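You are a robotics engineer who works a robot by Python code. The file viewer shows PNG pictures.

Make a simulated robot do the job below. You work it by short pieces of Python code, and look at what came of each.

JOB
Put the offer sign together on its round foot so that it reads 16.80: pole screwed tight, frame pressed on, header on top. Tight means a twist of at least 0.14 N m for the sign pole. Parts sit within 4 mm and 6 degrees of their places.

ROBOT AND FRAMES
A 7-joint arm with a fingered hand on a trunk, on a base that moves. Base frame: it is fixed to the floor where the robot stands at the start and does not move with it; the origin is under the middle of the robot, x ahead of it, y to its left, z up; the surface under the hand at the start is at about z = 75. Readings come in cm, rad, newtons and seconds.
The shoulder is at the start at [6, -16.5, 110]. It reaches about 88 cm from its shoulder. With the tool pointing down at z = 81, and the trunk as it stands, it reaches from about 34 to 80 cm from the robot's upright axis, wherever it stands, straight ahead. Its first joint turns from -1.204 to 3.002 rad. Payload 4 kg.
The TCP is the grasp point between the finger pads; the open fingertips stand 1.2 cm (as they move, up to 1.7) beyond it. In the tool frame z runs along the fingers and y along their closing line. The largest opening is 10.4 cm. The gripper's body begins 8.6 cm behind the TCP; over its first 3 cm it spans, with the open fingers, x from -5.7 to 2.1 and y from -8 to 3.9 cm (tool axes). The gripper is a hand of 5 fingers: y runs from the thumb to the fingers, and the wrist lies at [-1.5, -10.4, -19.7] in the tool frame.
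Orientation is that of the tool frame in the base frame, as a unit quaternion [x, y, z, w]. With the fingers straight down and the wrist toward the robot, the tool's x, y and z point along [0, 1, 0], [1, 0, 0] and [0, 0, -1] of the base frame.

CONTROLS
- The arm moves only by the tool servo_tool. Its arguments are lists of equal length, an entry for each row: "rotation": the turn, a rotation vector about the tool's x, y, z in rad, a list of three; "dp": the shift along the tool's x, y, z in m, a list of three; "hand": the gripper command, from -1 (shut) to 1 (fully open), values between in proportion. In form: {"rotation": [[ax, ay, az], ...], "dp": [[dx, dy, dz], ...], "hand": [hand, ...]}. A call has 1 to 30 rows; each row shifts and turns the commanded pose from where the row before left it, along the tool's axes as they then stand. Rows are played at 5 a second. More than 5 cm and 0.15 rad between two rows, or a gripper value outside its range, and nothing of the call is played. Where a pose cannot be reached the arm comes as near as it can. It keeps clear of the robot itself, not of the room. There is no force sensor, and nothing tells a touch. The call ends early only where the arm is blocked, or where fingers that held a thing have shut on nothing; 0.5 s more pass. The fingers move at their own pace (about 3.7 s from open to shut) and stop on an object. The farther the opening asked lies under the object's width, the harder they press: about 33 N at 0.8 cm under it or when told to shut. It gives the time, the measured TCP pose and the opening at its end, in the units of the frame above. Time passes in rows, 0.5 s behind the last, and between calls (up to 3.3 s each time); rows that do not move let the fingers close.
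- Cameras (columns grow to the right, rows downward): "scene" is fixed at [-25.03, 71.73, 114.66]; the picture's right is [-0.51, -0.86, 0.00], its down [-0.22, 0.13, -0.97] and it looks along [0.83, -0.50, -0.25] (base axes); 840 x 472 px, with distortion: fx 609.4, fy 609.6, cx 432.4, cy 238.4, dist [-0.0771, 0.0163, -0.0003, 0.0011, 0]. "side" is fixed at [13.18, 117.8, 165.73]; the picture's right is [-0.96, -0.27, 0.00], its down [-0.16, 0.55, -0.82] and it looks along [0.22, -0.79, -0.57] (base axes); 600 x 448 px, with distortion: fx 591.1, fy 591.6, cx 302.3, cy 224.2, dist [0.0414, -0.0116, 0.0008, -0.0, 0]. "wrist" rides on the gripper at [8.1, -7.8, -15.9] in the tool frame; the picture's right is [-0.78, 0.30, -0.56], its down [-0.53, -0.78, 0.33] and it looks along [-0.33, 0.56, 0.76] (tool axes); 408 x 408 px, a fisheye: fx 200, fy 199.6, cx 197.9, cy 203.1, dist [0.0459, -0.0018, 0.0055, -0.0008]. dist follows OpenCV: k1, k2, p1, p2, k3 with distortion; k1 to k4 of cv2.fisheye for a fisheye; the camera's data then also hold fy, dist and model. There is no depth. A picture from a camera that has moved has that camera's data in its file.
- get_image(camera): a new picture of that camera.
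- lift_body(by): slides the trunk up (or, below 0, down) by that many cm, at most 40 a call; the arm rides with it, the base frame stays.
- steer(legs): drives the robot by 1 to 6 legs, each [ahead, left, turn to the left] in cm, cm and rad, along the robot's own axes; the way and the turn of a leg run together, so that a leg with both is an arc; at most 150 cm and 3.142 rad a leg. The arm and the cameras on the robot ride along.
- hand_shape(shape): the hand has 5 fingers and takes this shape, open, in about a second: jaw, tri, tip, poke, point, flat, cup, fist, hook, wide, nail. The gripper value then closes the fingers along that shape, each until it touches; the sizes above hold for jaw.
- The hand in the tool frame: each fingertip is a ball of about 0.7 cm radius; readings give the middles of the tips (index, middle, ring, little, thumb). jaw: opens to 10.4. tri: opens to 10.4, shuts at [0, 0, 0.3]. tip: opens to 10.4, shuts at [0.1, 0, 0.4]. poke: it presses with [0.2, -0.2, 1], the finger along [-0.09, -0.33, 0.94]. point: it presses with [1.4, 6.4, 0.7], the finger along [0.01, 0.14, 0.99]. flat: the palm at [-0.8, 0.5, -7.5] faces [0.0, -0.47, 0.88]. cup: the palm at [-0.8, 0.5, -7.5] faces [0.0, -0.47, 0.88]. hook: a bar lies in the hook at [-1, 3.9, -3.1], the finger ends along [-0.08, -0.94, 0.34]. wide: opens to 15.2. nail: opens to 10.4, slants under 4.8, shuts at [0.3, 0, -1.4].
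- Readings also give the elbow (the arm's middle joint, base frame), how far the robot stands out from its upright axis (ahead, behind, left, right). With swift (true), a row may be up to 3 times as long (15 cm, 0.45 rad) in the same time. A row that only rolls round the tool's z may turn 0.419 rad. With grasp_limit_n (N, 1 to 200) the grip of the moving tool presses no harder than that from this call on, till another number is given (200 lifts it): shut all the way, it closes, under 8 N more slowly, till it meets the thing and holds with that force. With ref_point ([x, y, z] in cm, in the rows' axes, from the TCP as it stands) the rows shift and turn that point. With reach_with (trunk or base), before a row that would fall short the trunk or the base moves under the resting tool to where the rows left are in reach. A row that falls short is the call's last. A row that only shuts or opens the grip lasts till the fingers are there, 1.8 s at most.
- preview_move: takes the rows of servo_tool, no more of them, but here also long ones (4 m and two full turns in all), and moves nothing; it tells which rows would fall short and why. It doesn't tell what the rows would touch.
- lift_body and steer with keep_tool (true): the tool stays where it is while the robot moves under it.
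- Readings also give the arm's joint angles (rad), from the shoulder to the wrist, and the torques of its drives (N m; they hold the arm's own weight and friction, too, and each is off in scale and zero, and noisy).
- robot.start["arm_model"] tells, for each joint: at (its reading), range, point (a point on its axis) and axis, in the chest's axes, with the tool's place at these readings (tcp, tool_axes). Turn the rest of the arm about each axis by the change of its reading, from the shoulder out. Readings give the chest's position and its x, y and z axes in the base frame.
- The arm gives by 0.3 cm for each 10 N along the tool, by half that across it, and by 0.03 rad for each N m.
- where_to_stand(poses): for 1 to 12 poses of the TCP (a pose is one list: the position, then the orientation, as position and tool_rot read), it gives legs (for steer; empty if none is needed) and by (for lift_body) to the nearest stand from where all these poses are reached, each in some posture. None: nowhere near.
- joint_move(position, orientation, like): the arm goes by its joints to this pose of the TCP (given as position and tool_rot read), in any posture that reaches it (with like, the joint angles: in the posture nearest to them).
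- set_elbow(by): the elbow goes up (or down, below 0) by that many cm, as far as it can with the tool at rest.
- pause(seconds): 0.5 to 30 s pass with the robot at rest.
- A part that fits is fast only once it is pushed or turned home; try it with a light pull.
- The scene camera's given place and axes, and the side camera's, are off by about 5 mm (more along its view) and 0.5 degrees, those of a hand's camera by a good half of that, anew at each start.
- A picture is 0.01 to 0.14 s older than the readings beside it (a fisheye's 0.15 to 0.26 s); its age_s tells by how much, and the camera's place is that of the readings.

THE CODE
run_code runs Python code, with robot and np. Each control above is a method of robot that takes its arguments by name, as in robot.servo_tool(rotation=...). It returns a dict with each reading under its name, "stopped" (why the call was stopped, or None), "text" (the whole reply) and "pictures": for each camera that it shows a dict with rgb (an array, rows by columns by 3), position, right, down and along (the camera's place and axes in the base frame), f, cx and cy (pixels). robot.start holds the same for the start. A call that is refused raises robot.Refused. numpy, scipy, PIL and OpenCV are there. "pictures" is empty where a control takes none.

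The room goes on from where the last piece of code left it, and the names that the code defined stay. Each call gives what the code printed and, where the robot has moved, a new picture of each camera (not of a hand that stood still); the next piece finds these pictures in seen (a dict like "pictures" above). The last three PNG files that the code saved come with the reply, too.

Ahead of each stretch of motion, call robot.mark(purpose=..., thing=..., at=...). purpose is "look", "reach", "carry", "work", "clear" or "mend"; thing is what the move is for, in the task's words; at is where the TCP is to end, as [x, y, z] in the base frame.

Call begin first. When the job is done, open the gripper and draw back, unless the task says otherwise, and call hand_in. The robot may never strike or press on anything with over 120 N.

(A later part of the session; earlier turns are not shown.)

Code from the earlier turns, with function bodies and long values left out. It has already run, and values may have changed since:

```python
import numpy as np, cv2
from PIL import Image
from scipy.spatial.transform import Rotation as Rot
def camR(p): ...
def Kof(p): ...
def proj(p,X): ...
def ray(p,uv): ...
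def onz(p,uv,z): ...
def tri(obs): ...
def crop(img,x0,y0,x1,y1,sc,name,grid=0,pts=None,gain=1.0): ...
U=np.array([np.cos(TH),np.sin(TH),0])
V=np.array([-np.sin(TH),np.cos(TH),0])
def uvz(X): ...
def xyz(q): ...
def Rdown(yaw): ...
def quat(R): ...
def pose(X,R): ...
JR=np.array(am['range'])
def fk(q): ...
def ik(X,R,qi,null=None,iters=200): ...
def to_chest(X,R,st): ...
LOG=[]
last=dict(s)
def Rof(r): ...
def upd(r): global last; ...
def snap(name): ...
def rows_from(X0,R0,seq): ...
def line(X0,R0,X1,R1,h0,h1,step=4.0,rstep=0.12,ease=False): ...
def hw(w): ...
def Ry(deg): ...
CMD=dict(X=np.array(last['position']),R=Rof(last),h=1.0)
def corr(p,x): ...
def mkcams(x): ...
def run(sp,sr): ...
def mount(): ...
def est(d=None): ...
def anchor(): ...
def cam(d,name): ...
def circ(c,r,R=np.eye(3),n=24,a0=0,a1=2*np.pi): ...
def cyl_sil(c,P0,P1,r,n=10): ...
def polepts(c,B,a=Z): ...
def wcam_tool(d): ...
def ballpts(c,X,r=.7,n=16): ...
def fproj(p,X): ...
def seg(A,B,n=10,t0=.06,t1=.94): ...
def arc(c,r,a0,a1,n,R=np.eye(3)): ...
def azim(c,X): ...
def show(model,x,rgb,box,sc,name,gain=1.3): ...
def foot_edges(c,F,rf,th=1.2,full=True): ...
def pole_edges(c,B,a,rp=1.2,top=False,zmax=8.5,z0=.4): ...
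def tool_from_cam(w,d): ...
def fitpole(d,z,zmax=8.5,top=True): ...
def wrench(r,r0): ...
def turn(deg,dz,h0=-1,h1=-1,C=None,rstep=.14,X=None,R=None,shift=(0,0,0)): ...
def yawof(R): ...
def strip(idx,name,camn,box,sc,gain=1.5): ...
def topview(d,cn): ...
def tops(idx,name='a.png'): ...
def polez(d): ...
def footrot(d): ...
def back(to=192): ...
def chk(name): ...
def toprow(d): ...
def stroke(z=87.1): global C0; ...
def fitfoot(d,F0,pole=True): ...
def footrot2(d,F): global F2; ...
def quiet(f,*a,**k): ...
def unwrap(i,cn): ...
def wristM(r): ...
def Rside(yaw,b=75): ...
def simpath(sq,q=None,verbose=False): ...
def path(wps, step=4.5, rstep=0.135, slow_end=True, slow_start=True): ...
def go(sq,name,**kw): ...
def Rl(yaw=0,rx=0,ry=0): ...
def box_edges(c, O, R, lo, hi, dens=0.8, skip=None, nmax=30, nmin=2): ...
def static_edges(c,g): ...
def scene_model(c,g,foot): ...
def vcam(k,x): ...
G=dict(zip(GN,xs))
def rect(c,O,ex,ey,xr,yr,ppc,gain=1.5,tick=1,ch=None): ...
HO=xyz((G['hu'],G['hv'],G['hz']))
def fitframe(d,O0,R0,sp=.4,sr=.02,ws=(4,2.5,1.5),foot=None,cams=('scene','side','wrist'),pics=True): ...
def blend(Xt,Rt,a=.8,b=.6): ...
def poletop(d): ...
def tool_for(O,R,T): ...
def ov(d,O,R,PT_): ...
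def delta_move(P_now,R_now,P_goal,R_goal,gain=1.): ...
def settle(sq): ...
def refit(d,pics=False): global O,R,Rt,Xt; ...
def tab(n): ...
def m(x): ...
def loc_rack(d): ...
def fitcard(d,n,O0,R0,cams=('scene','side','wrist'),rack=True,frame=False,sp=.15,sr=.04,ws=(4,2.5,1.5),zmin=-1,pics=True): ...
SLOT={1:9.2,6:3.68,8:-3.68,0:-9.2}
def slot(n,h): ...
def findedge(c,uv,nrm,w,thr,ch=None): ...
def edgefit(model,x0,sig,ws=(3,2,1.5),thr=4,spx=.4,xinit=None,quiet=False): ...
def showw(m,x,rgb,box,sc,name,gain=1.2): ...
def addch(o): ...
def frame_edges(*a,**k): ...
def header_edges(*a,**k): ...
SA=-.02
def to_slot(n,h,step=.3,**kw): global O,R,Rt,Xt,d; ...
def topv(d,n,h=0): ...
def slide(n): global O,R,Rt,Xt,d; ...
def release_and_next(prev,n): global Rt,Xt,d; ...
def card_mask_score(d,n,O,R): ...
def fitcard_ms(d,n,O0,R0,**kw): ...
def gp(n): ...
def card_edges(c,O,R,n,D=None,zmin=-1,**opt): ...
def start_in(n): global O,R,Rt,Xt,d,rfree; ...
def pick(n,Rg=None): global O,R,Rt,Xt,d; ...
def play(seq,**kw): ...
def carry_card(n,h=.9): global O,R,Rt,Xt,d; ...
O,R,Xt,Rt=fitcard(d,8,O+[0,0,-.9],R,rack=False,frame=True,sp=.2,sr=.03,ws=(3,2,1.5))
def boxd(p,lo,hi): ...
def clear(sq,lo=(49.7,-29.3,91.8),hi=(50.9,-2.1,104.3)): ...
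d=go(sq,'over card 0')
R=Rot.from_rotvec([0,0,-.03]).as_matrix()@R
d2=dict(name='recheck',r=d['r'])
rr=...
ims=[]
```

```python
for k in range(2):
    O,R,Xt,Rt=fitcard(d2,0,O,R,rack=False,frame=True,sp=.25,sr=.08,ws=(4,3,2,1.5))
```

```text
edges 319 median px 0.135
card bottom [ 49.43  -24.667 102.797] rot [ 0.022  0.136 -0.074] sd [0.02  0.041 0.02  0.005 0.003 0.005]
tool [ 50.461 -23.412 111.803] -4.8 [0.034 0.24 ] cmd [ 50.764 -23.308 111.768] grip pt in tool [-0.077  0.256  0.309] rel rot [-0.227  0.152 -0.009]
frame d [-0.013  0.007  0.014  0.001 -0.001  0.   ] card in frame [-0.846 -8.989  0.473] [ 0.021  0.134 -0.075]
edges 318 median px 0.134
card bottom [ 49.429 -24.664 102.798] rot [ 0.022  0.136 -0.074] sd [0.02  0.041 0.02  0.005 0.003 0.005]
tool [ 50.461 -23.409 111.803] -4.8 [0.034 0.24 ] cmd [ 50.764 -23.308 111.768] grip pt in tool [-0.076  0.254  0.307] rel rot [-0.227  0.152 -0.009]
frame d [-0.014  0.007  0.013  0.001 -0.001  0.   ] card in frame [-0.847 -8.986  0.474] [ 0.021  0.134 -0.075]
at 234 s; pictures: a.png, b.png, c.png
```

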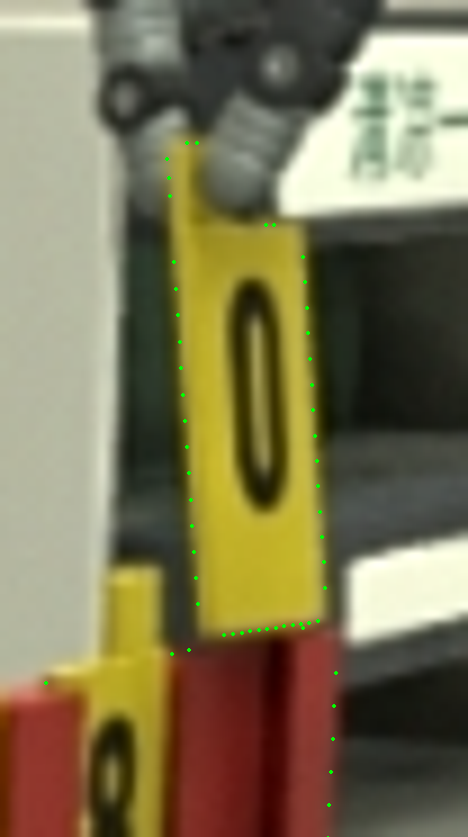

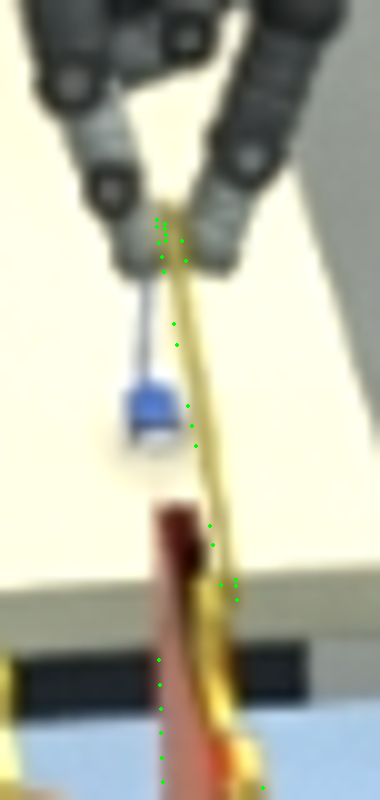

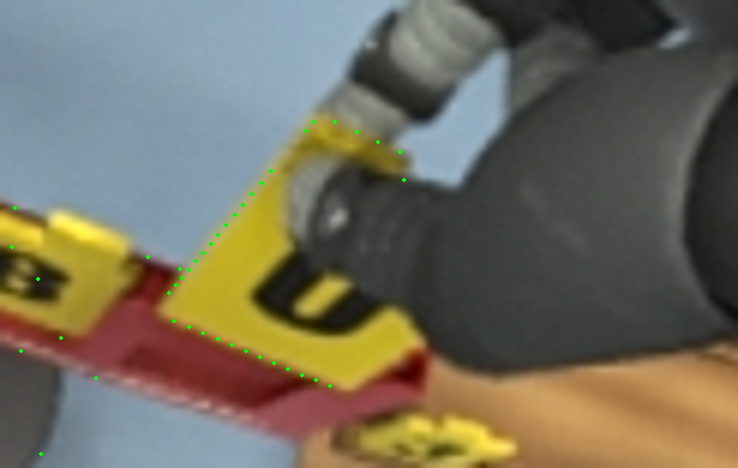

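```python
d['frame']=d2['frame'];Fo,Fr=d['frame'];Pg=Fo+Fr@[SA,SLOT[0],.4]
X1,R1=delta_move(O,R,Pg,Fr,.9)
sq=settle(settle(line(CMD['X'],CMD['R'],X1,R1,-1,-1,step=.3,rstep=.04)))
simpath(sq+line(X1,R1,X1-[0,0,8],R1,-1,-1,step=1))
robot.mark(purpose='carry',thing='digit card 0',at=(X1-[0,0,7.9]).tolist())
r=play(sq);print(r['fingertips']);d=snap('card 0 h .4')
O,R,Xt,Rt=fitcard(d,0,Pg,Fr,rack=False,frame=True,sp=.2,sr=.04,ws=(4,3,2,1.5))
```

```text
end [ 1.17  1.66 -1.23  2.29  1.17 -0.78  0.88] min|q6| 0.78 max step 0.05 margin [1.63 0.91 1.34 0.22 1.41 0.83 2.12] elbow [ 11. -46. 123.]
t 235.5 stop None uvz [ 50.16 -23.62 111.81] yaw -0.4 zaxis [ 0.125  0.23  -0.965] w 0.01
   err uvz [-0.25 -0.29  0.09] rot [0.    0.001 0.005] q [1.312, 1.648, -1.058, 2.281, 1.422, -1.014, 0.778] tau [6.02, 2.74, 10.47, -2.43, -0.19, 0.81, 0.09] chest z 121.97
[[0.21, 0.78, 0.5], [-0.77, -0.36, -5.86], [-2.44, -0.5, -6.49], [-3.7, -0.5, -7.12], [0.14, -0.66, 0.28]]
snap 95 card 0 h .4
edges 365 median px 0.185
card bottom [ 50.235 -24.844 102.778] rot [0.003 0.015 0.013] sd [0.019 0.039 0.02  0.005 0.003 0.005]
tool [ 50.175 -23.43  111.822] -0.74 [0.126 0.225] cmd [ 50.41  -23.324 111.721] grip pt in tool [-0.032  0.134  0.311] rel rot [-0.223  0.143  0.009]
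frame d [-0.012  0.018  0.019  0.002 -0.     0.   ] card in frame [-0.044 -9.177  0.453] [0.001 0.012 0.012]
at 236 s; pictures: scene, wrist, side, a.png, b.png, c.png
```

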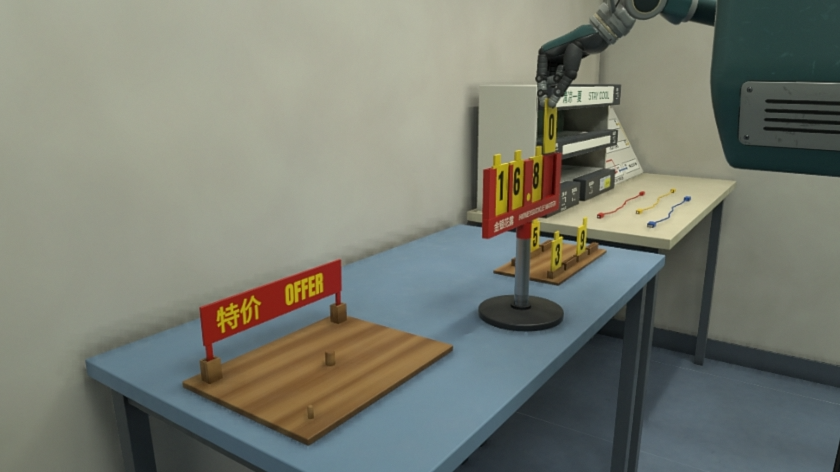

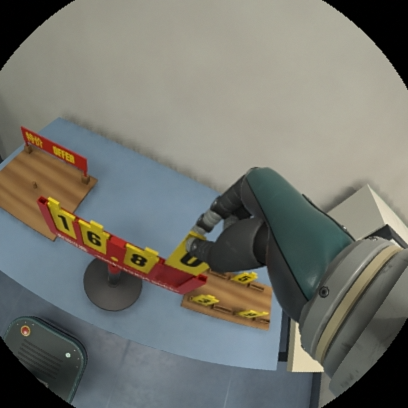

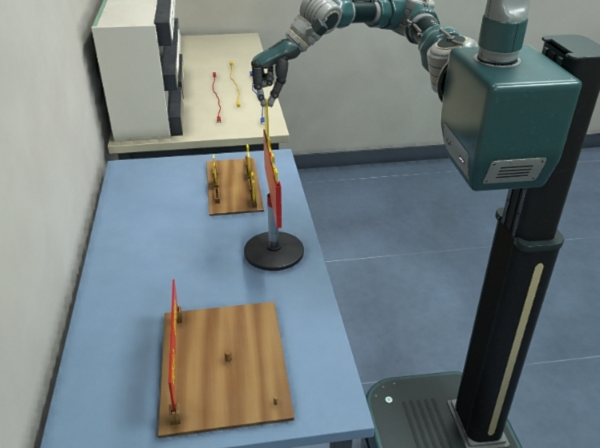

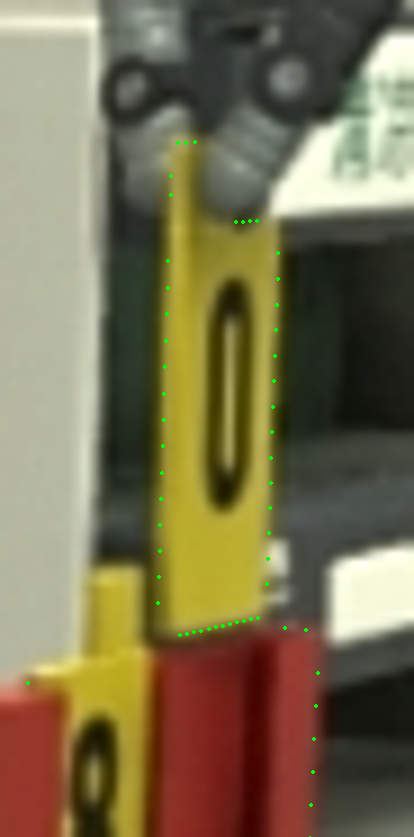

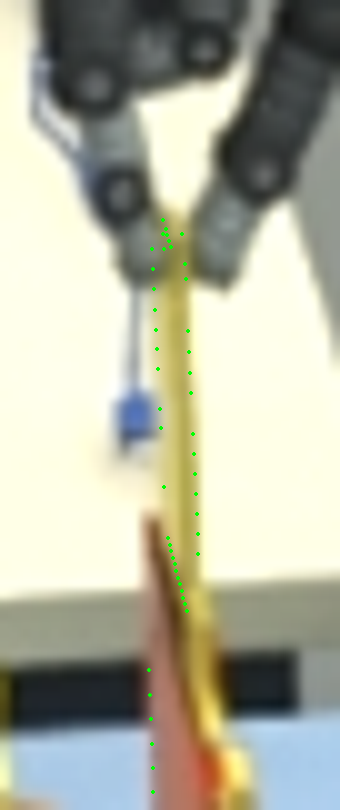

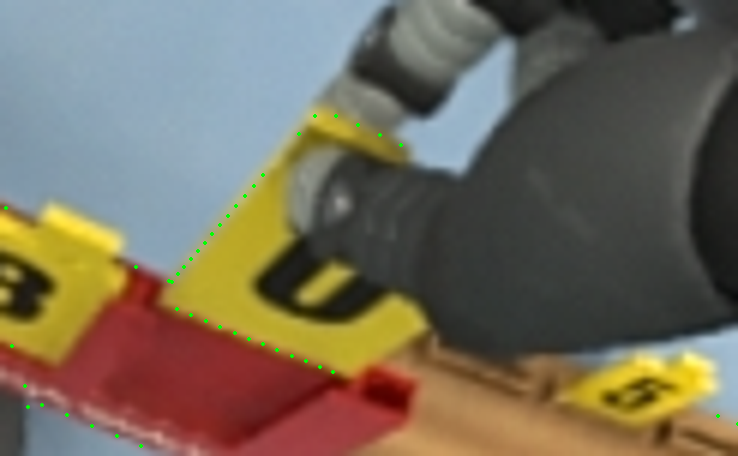

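```python
start_in(0);print(last['fingertips'])
```

```text
t 237.7 stop None uvz [ 50.11 -23.68 110.62] yaw -0.67 zaxis [ 0.128  0.229 -0.965] w 0.01
   err uvz [-0.32 -0.34  0.  ] rot [-0.    -0.001  0.   ] q [1.29, 1.658, -1.079, 2.288, 1.395, -0.976, 0.785] tau [5.66, 2.47, 10.12, -2.64, -0.17, 0.84, 0.02] chest z 121.97
snap 96 card 0 in
[ 1.1  -0.16 -1.07  0.09  0.06  0.18]
edges 350 median px 0.177
card bottom [ 50.222 -24.851 101.625] rot [0.012 0.015 0.011] sd [0.021 0.039 0.022 0.005 0.003 0.005]
tool [ 50.131 -23.482 110.705] -0.67 [0.126 0.227] cmd [ 50.432 -23.344 110.617] grip pt in tool [-0.071  0.168  0.33 ] rel rot [-0.217  0.145  0.006]
frame d [-0.014  0.015  0.015  0.002 -0.     0.   ] card in frame [-0.05  -9.184 -0.695] [0.01  0.012 0.011]
[[0.21, 0.78, 0.5], [-0.77, -0.36, -5.86], [-2.44, -0.5, -6.49], [-3.7, -0.5, -7.12], [0.14, -0.66, 0.28]]
at 238 s; pictures: scene, wrist, side, a.png, c.png, b.png
```

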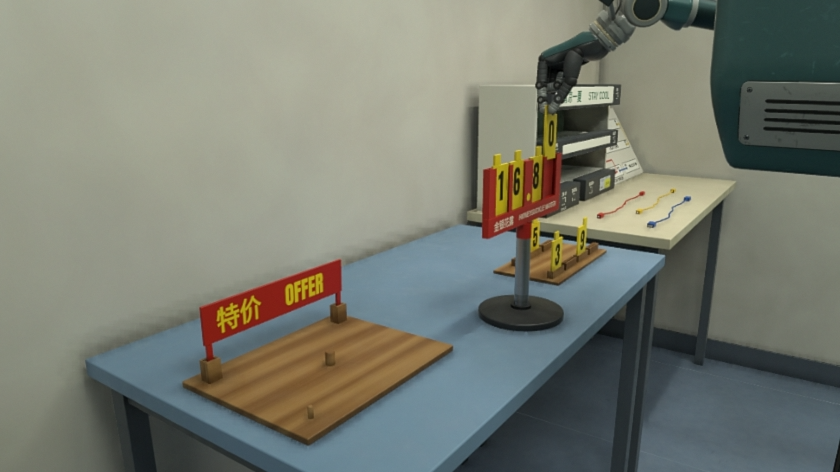

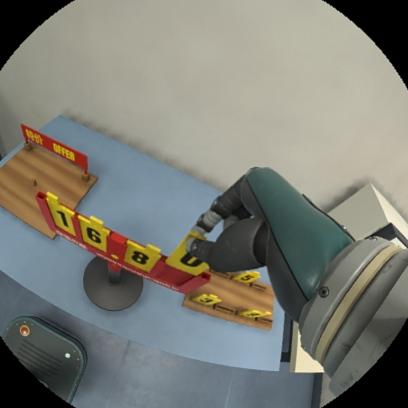

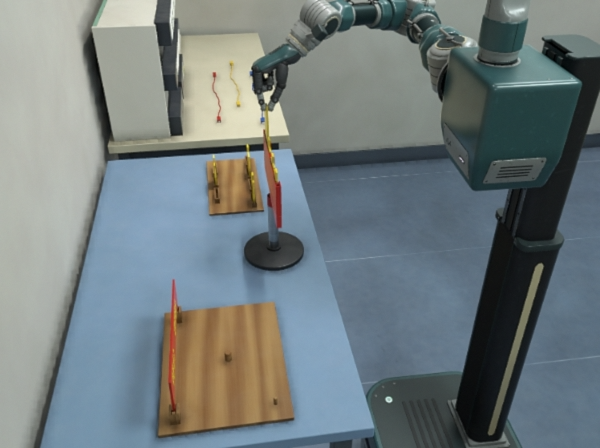

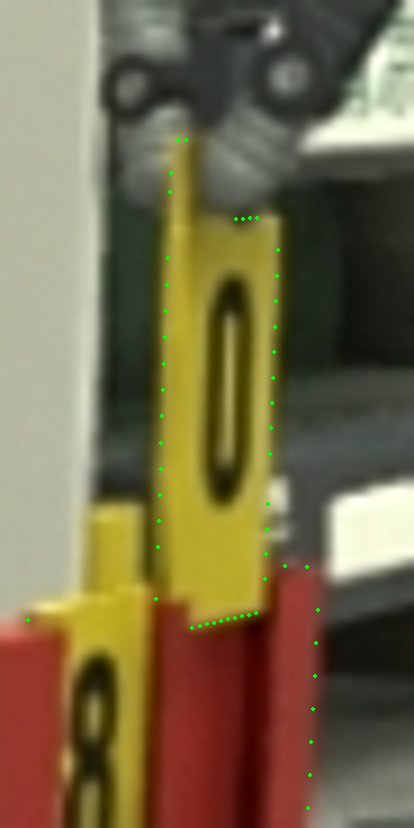

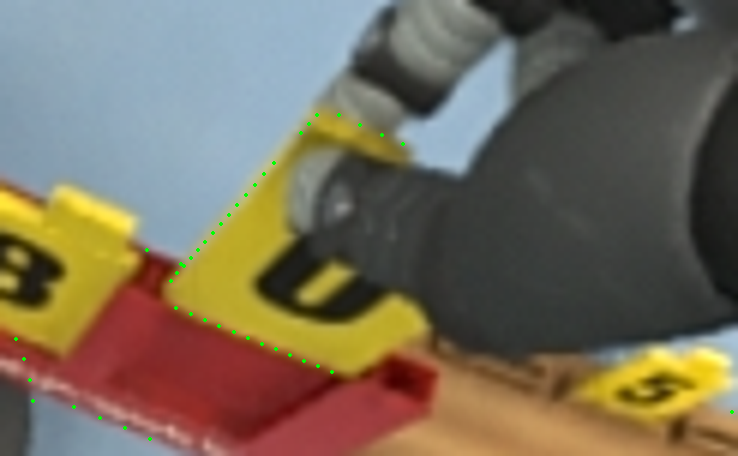

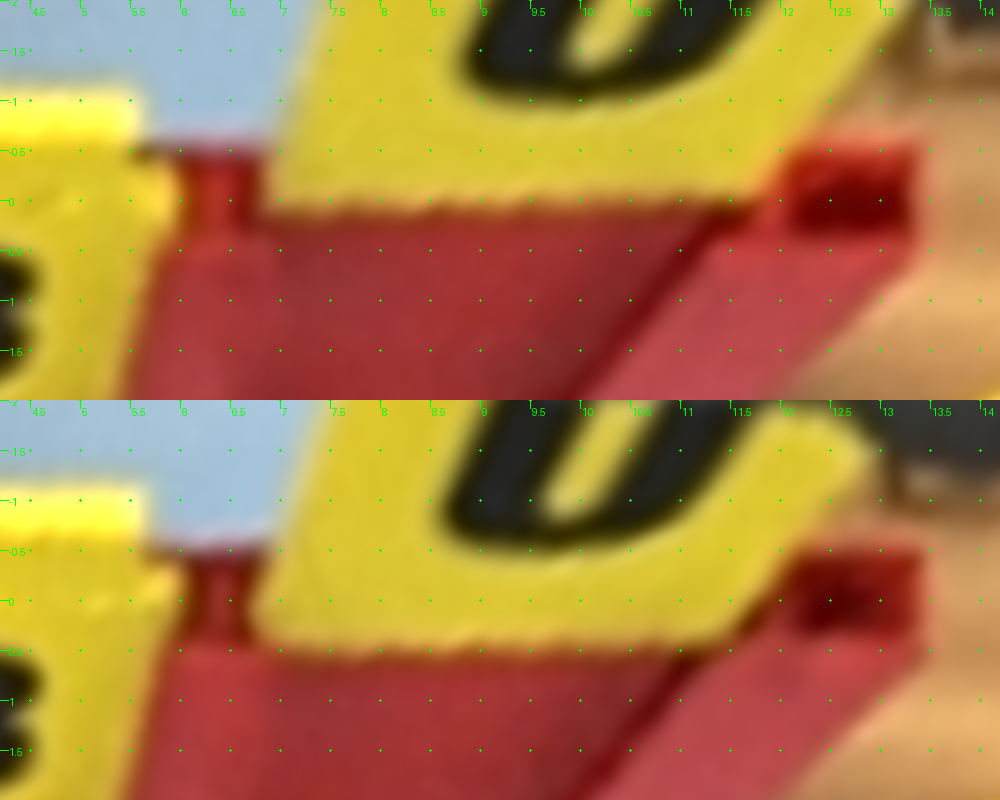

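```python
slide(0);print(last['fingertips'])
```

```text
t 240.0 stop None uvz [ 49.96 -23.38 103.81] yaw -0.57 zaxis [ 0.128  0.229 -0.965] w 0.01
   err uvz [-0.34 -0.12 -0.  ] rot [-0.    -0.001  0.002] q [1.159, 1.679, -1.21, 2.32, 1.168, -0.78, 0.887] tau [4.82, 3.33, 8.83, -0.29, -0.02, 0.5, 0.07] chest z 121.97
snap 97 card 0 down
[-5.49  1.57 -2.97 -0.16 -0.87 -0.42]
edges 264 median px 0.174
card bottom [ 50.431 -24.785  94.534] rot [ 0.004  0.007 -0.008] sd [0.027 0.042 0.055 0.01  0.01  0.009]
tool [ 50.007 -23.334 104.038] -0.7 [0.126 0.228] cmd [ 50.303 -23.26  103.813] grip pt in tool [-0.193  0.398  0.781] rel rot [-0.227  0.134 -0.011]
frame d [-0.025  0.01   0.007  0.001 -0.001 -0.   ] card in frame [ 0.189 -9.119 -7.785] [ 0.003  0.005 -0.008]
[[0.21, 0.78, 0.5], [-0.77, -0.36, -5.86], [-2.44, -0.5, -6.49], [-3.7, -0.5, -7.12], [0.07, -0.56, 0.31]]
at 240 s; pictures: scene, wrist, side, a.png, b.png
```

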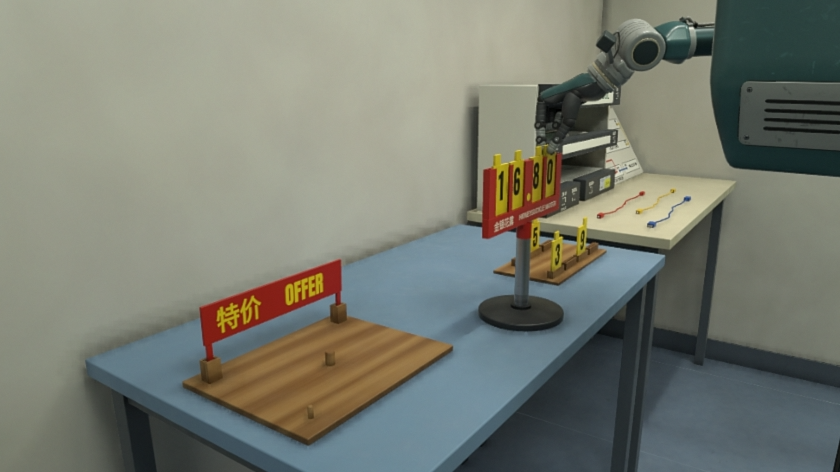

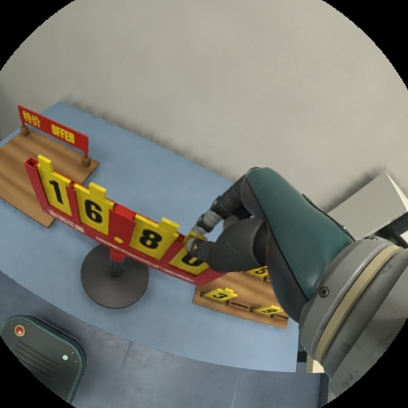

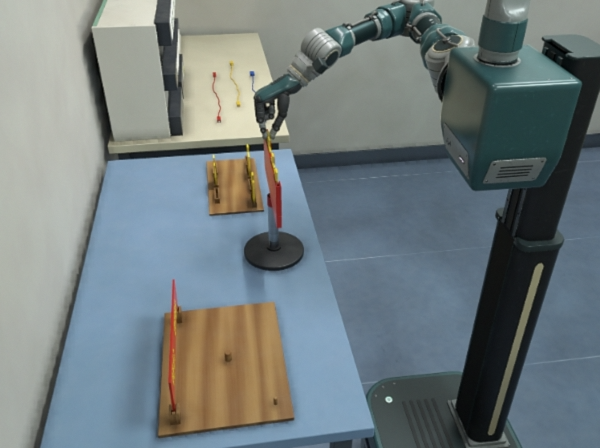

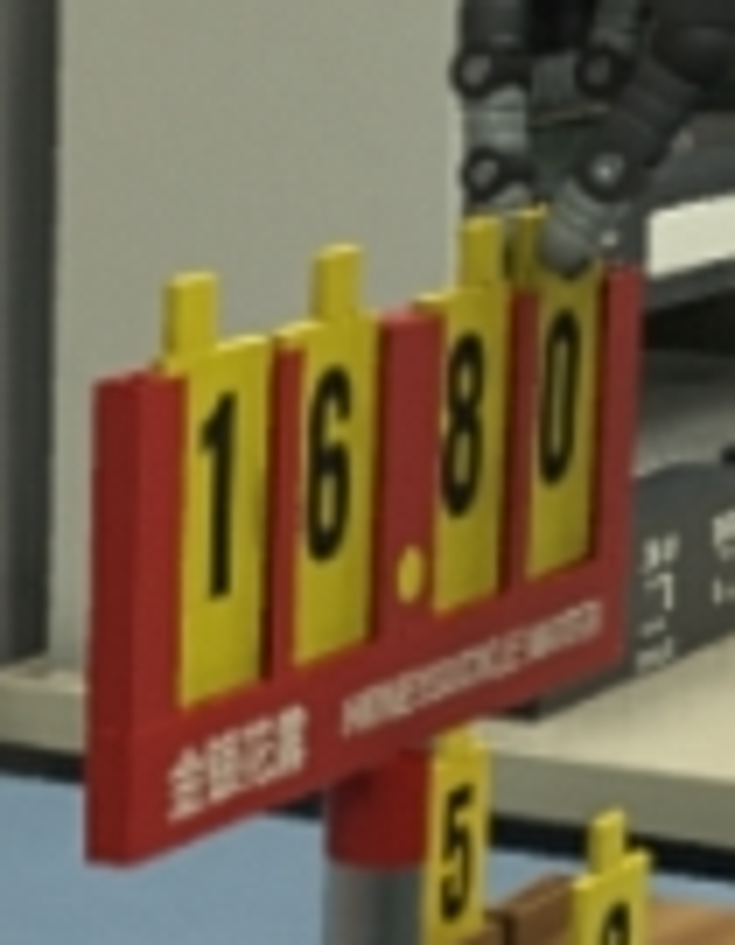

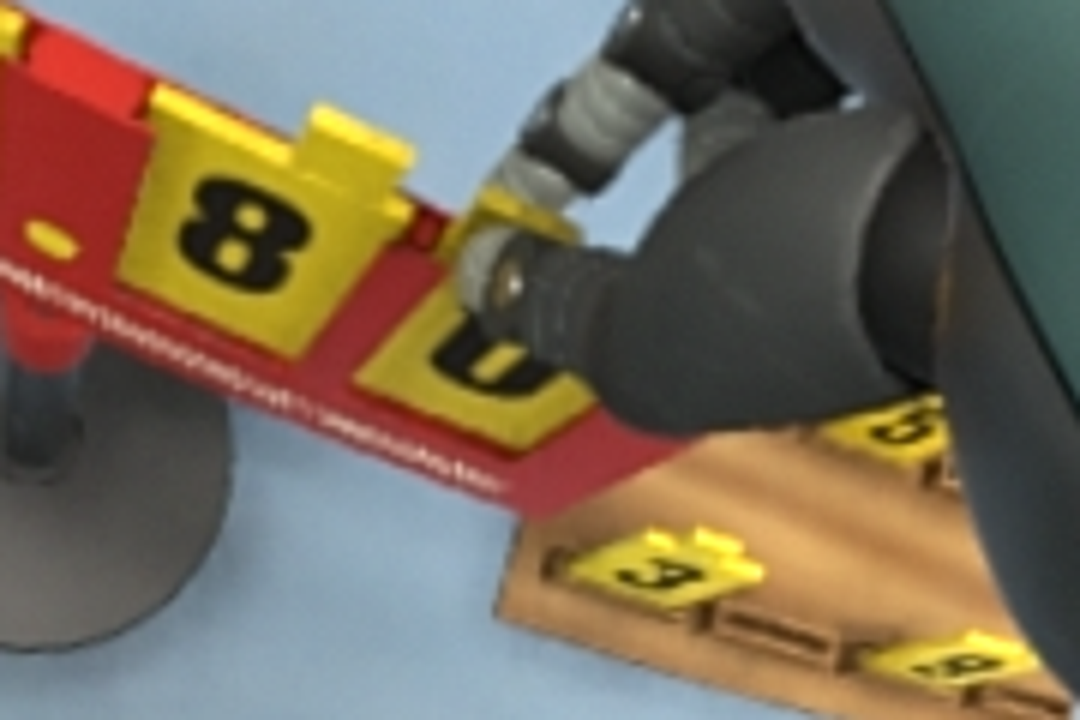

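```python
print(G)
crop(d['scene']['rgb'],190,250,360,390,7,'a.png',10)
crop(d['side']['rgb'],150,270,210,430,6,'b.png',10)
```

```text
{'tu': np.float64(38.33484852841125), 'tv': np.float64(-16.338098672950313), 'tz': np.float64(74.88840582394113), 'tyaw': np.float64(0.005878009116720141), 'td': np.float64(57.999410556475816), 'tw': np.float64(108.04263005090827), 'bu': np.float64(52.07931085463804), 'bv': np.float64(18.848929199285774), 'bz': np.float64(75.90716349556317), 'byaw': np.float64(0.006807340578836282), 'bd': np.float64(23.935229618931146), 'bw': np.float64(30.875767436098826), 'su': np.float64(51.04113467514755), 'sv': np.float64(-49.48051582069462), 'sz': np.float64(75.52416371939901), 'syaw': np.float64(0.01124731329835058), 'sd': np.float64(15.072175920576719), 'sw': np.float64(30.040992262210054), 'fu': np.float64(63.115887295583015), 'fv': np.float64(18.880928268268086), 'fz': np.float64(89.07580001578678), 'fyaw': np.float64(0.006095190156204498), 'frx': np.float64(0.0019226170767392015), 'fry': np.float64(-0.0020957516093159084), 'fT': np.float64(1.04351645072083), 'fW': np.float64(27.030684814197762), 'fH': np.float64(10.502407995226768), 'fr': np.float64(1.2523691563572523), 'hu': np.float64(72.96354037068818), 'hv': np.float64(18.959835757506678), 'hz': np.float64(86.52401759258646), 'hyaw': np.float64(0.005311046043026022), 'hrx': np.float64(-0.0004405756575426345), 'hry': np.float64(-0.01002808936667869), 'hT': np.float64(0.33741349906957335), 'hW': np.float64(26.93300667653997), 'hH': np.float64(5.307802867326728), 'ou': np.float64(50.736159650184554), 'ov': np.float64(-14.7779274008746), 'oz': np.float64(76.12122955972893), 'orr': np.float64(7.4640571803751525), 'oh': np.float64(1.0065420740933608)}
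at 240 s; pictures: a.png, b.png
```

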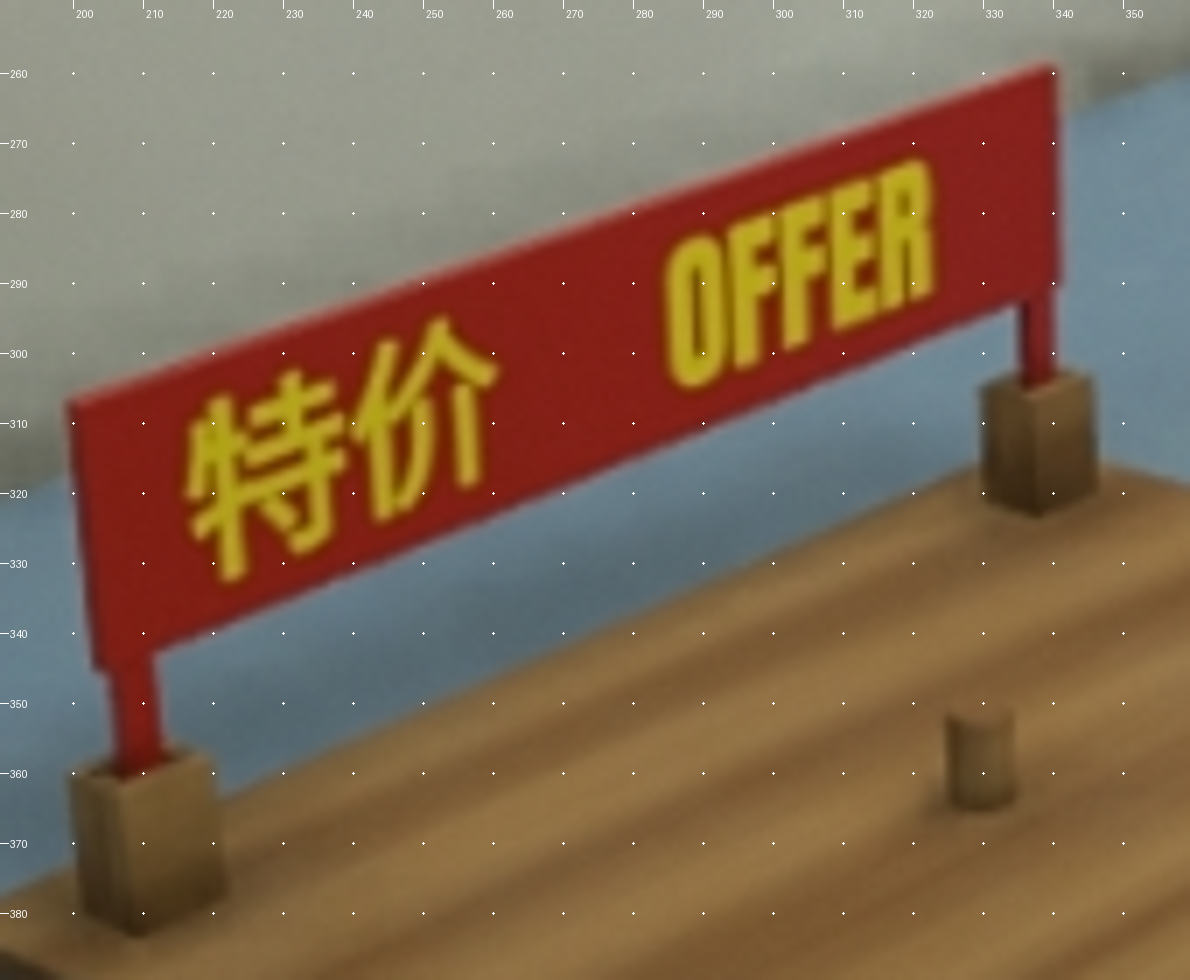

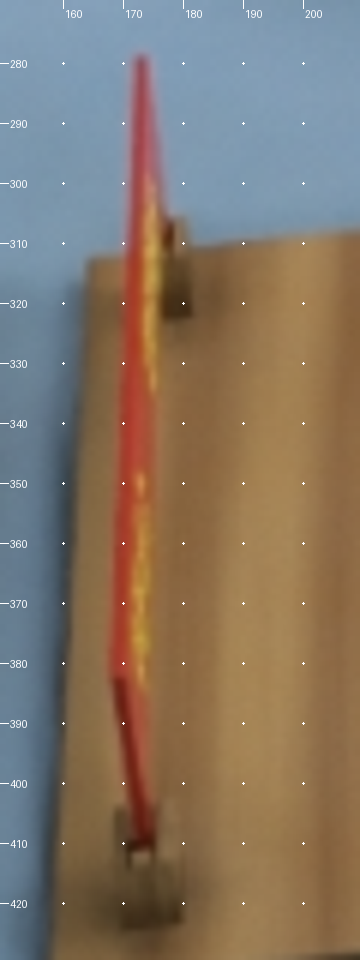

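```python
p=uvz(CMD['X']);hq=uvz(HO);Rh=Ry(.35)
w=[(xyz((p[0],p[1]-.3,107.2)),CMD['R'],hw(2.4)),(xyz((60,-11,109)),Rside(.35,8),hw(2.4)),(xyz((71,14,101)),Rh,hw(2.4)),(xyz((hq[0],hq[1],92)),Rh,hw(2.4)),(xyz((hq[0],hq[1],85)),Rh,hw(2.4))]
sq=path(w,step=4.2);simpath(sq,verbose=True);print(clear(sq).round(1))
for i,dd in enumerate(LOG):
    if 'frame' in dd['name']: print(i,dd['name'],uvz(dd['r']['position']).round(1),dd['r']['joint angles'],uvz(dd['r']['elbow']).round(0) if 'elbow' in dd['r'] else '',dd['r']['fingertips'])
```

```text
[[ 1.16  1.68 -1.21  2.32  1.17 -0.78  0.89]
 [ 1.18  1.67 -1.18  2.29  1.24 -0.82  0.85]
 [ 1.23  1.59 -1.11  2.27  1.3  -0.97  0.84]
 [ 1.26  1.4  -1.07  2.22  1.24 -1.14  0.91]
 [ 1.3   1.23 -1.07  2.15  1.19 -1.27  0.96]
 [ 1.34  1.07 -1.09  2.07  1.14 -1.36  0.99]
 [ 1.37  0.92 -1.13  1.99  1.09 -1.43  1.03]
 [ 1.39  0.79 -1.16  1.92  1.03 -1.46  1.07]
 [ 1.41  0.66 -1.2   1.84  0.98 -1.48  1.1 ]
 [ 1.42  0.54 -1.24  1.74  0.93 -1.49  1.12]
 [ 1.42  0.42 -1.28  1.64  0.88 -1.48  1.13]
 [ 1.42  0.31 -1.31  1.52  0.84 -1.47  1.14]
 [ 1.41  0.19 -1.35  1.38  0.8  -1.44  1.14]
 [ 1.39  0.09 -1.38  1.24  0.77 -1.38  1.13]
 [ 1.35  0.   -1.41  1.11  0.73 -1.31  1.13]
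 [ 1.3  -0.05 -1.44  1.01  0.7  -1.23  1.14]
 [ 1.25 -0.07 -1.47  0.96  0.66 -1.17  1.15]
 [ 1.22 -0.08 -1.49  0.91  0.64 -1.12  1.16]
 [ 1.2  -0.09 -1.5   0.89  0.63 -1.1   1.16]]
end [ 1.2  -0.09 -1.5   0.89  0.63 -1.1   1.16] min|q6| 0.78 max step 0.19 margin [1.55 0.31 1.07 0.19 1.56 0.52 1.84] elbow [ 43.  -8. 110.]
[[19.7 22.2  1.6]
 [21.5 24.   1.5]
 [21.4 23.8  2. ]
 [21.3 23.4  3.9]
 [21.5 22.1  6.1]
 [21.6 20.6  8.1]
 [21.5 18.9  9.8]
 [22.  17.4 11.1]
 [23.  16.2 11.9]
 [24.6 15.2 12.8]
 [26.5 14.4 13.9]
 [28.8 13.7 15.7]
 [30.8 12.7 17.7]
 [32.1 11.  19.5]
 [32.6  8.8 20.7]
 [32.4  6.7 20.7]
 [32.4  5.4 20.7]
 [32.4  4.9 20.7]]
52 over frame [63.4 19.3 92.2] [1.028, 0.028, -1.201, 1.487, 0.368, -1.583, 1.164] [ 41. -12. 105.] [[0.88, 2.66, 0.35], [-0.86, 2.66, 0.44], [-2.43, -0.71, -5.65], [-3.62, -0.74, -6.22], [0.1, -2.78, 0.36]]
53 at frame [62.9 18.6 87.4] [0.967, 0.049, -1.251, 1.459, 0.328, -1.51, 1.197] [ 40. -12. 103.] [[0.93, 2.22, 0.37], [-0.91, 2.13, 0.45], [-2.43, -0.71, -5.65], [-3.63, -0.81, -6.19], [-0.02, -2.17, 0.3]]
54 frame gripped [63.1 18.8 87.5] [0.969, 0.044, -1.255, 1.454, 0.316, -1.504, 1.203] [ 40. -12. 103.] [[0.8, 0.69, 0.37], [-0.7, 0.83, 0.44], [-2.55, -0.78, -6.14], [-3.56, -0.78, -6.71], [-0.02, -1.2, 0.34]]
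55 frame over pole [ 50.1 -15.9 103.9] [1.094, 1.22, -0.969, 2.393, 0.988, -1.501, 1.091] [ 24. -44. 117.] [[0.94, 0.71, 0.37], [-0.81, 0.78, 0.48], [-2.5, -0.53, -6.53], [-3.68, -0.48, -7.03], [-0.02, -1.2, 0.34]]
63 frame down [ 50.5 -15.6 100.8] [0.983, 1.253, -0.997, 2.395, 0.869, -1.356, 1.108] [ 22. -44. 116.] [[0.79, 0.79, 0.37], [-0.99, 0.83, 0.42], [-2.5, -0.53, -6.53], [-3.68, -0.48, -7.03], [-0.07, -1.17, 0.23]]
64 frame pressed [ 50.4 -15.5 100.7] [0.97, 1.26, -0.997, 2.396, 0.852, -1.337, 1.114] [ 22. -44. 116.] [[0.79, 0.79, 0.37], [-0.99, 0.83, 0.42], [-2.5, -0.53, -6.53], [-3.68, -0.48, -7.03], [-0.07, -1.17, 0.23]]
65 frame pulled [ 50.5 -15.7 100.8] [0.981, 1.257, -0.99, 2.402, 0.878, -1.361, 1.11] [ 22. -44. 116.] [[0.79, 0.79, 0.37], [-1.13, 0.85, 0.41], [-2.5, -0.53, -6.53], [-3.68, -0.48, -7.03], [-0.07, -1.17, 0.23]]
at 240 s; pictures: none, as the robot has not moved
```

```python
print({k:v for k,v in last.items() if k not in('pictures','text')})
def sim2(sq,q,chest,yaw=.414,lo=(49.7,-29.3,91.8),hi=(50.9,-2.1,104.3)):
    st=list(chest)+[yaw];Q=[];D=[]
    for Xs,Rs,_ in sq:
        q,e,m_=ik(*to_chest(Xs,Rs,st),q);Q.append(q);Pp=np.array([uvz(np.array(st[:3])+Rot.from_euler('z',yaw).apply(p)) for p in fk(q)[2]])
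        D.append(boxd(np.linspace(Pp[3],Pp[5],14),lo,hi).min())
    Q=np.array(Q);print('  end',q.round(2),'margin',np.minimum(Q-JR[:,0],JR[:,1]-Q).min(0).round(2),'arm clear',round(min(D),1),'elbow',Pp[3].round(0),'shoulder',Pp[0].round(0));return q
C0=dict(CMD)
for dv in (12,16,20):
    print(dv);CMD.update(C0);X_=xyz((p[0],p[1]-.3,108.5));q=sim2(line(CMD['X'],CMD['R'],X_,CMD['R'],0,0,step=2),np.array(last['joint angles']),last['chest position'])
    ch=np.array(last['chest position'])+dv*V;CMD['X']=X_+dv*V
    q=sim2(path([(xyz((62,4,107)),Rside(.35,6),0),(xyz((71.5,16.5,99)),Rh,0),(xyz((hq[0],hq[1],85)),Rh,0)]),q,ch)
    CMD['X']=xyz((hq[0],hq[1],85));CMD['R']=Rh
    q=sim2(path([(xyz((hq[0],hq[1],92)),Rh,0),(xyz((66,5,108)),Rh,0),(xyz((54,-14,114)),Rh,0),(xyz((50.3,-15.7,112.5)),Rh,0)]),q,ch)
    CMD['X']=xyz((50.3,-15.7,112.5));q=sim2(path([(xyz((50.3,-15.7,108)),Rh,0)]),q,ch)
CMD.update(C0)
c=cam(LOG[52],'wrist');Image.fromarray(rect(c,xyz((0,0,0)),-V,-U,(-90,40),(-70,40),7,gain=1.6,tick=10)).save('a.png')
Image.fromarray(LOG[52]['wrist']['rgb']).resize((816,816)).save('b.png')
```

```text
{'stopped': None, 't': 240.0, 'position': [55.16, -0.46, 103.81], 'tool_rot': [0.533, 0.835, 0.117, -0.062], 'grip_width': 0.01, 'shape': 'tip', 'fingertips': [[0.21, 0.78, 0.5], [-0.77, -0.36, -5.86], [-2.44, -0.5, -6.49], [-3.7, -0.5, -7.12], [0.07, -0.56, 0.31]], 'joint angles': [1.159, 1.679, -1.21, 2.32, 1.168, -0.78, 0.887], 'joint torques': [4.82, 3.33, 8.83, -0.29, -0.02, 0.5, 0.07], 'elbow': [28.79, -37.72, 123.39], "joints allow a turn about the tool's z of": [2.094, -3.665], 'trunk travel left (down, up)': [-71.5, 19.5], 'robot x, y, heading': [4.29, 6.51, 0.416], 'stands out': [47.4, 24.0, 24.0, 57.8], 'chest position': [4.02, 6.22, 121.97], 'chest axes': [[0.9155,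 0.4023, -0.0011], [-0.4023, 0.9155, 0.0038], [0.0025, -0.003, 1.0]]}
12
  end [ 1.23  1.66 -1.11  2.28  1.34 -0.9   0.8 ] margin [1.73 0.9  1.39 0.22 1.53 1.1  2.15] arm clear 22.1 elbow [ 10. -46. 123.] shoulder [ 12.  -5. 122.]
  end [ 1.16  0.25 -1.44  1.21  0.62 -1.11  1.11] margin [1.6  0.65 1.13 0.24 1.57 0.57 1.89] arm clear 4.3 elbow [ 42.  -7. 109.] shoulder [ 12.   7. 122.]
  end [ 1.39  1.53 -1.03  2.17  1.39 -1.34  0.63] margin [1.52 0.66 1.14 0.34 1.47 0.51 1.9 ] arm clear 5.1 elbow [ 14. -34. 123.] shoulder [ 12.   7. 122.]
  end [ 1.3   1.57 -1.11  2.21  1.3  -1.21  0.67] margin [1.61 1.   1.46 0.31 1.5  0.71 2.33] arm clear 25.4 elbow [ 13. -34. 122.] shoulder [ 12.   7. 122.]
16
  end [ 1.23  1.66 -1.11  2.28  1.34 -0.9   0.8 ] margin [1.73 0.9  1.39 0.22 1.53 1.1  2.15] arm clear 22.1 elbow [ 10. -46. 123.] shoulder [ 12.  -5. 122.]
  end [ 1.14  0.34 -1.41  1.28  0.63 -1.1   1.07] margin [1.62 0.75 1.16 0.25 1.57 0.61 1.94] arm clear 4.8 elbow [ 41.  -6. 109.] shoulder [ 12.  11. 122.]
  end [ 1.37  1.6  -1.04  2.09  1.44 -1.28  0.5 ] margin [1.54 0.76 1.17 0.42 1.42 0.55 1.94] arm clear 5.4 elbow [ 12. -30. 123.] shoulder [ 12.  11. 122.]
  end [ 1.3   1.64 -1.12  2.13  1.37 -1.14  0.53] margin [1.62 0.93 1.44 0.38 1.44 0.77 2.47] arm clear 25.4 elbow [ 11. -30. 123.] shoulder [ 12.  11. 122.]
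20
  end [ 1.23  1.66 -1.11  2.28  1.34 -0.9   0.8 ] margin [1.73 0.9  1.39 0.22 1.53 1.1  2.15] arm clear 22.1 elbow [ 10. -46. 123.] shoulder [ 12.  -5. 122.]
  end [ 1.13  0.44 -1.38  1.32  0.65 -1.07  1.02] margin [1.63 0.84 1.18 0.26 1.56 0.66 1.98] arm clear 5.6 elbow [ 40.  -5. 109.] shoulder [ 12.  15. 122.]
  end [ 1.36  1.65 -1.05  2.    1.5  -1.24  0.36] margin [1.55 0.85 1.19 0.51 1.36 0.6  1.99] arm clear 6.1 elbow [ 10. -26. 123.] shoulder [ 12.  15. 122.]
  end [ 1.29  1.69 -1.14  2.04  1.44 -1.09  0.39] margin [1.63 0.88 1.43 0.47 1.38 0.82 2.62] arm clear 25.4 elbow [  9. -26. 123.] shoulder [ 12.  15. 122.]
at 240 s; pictures: a.png, b.png
```

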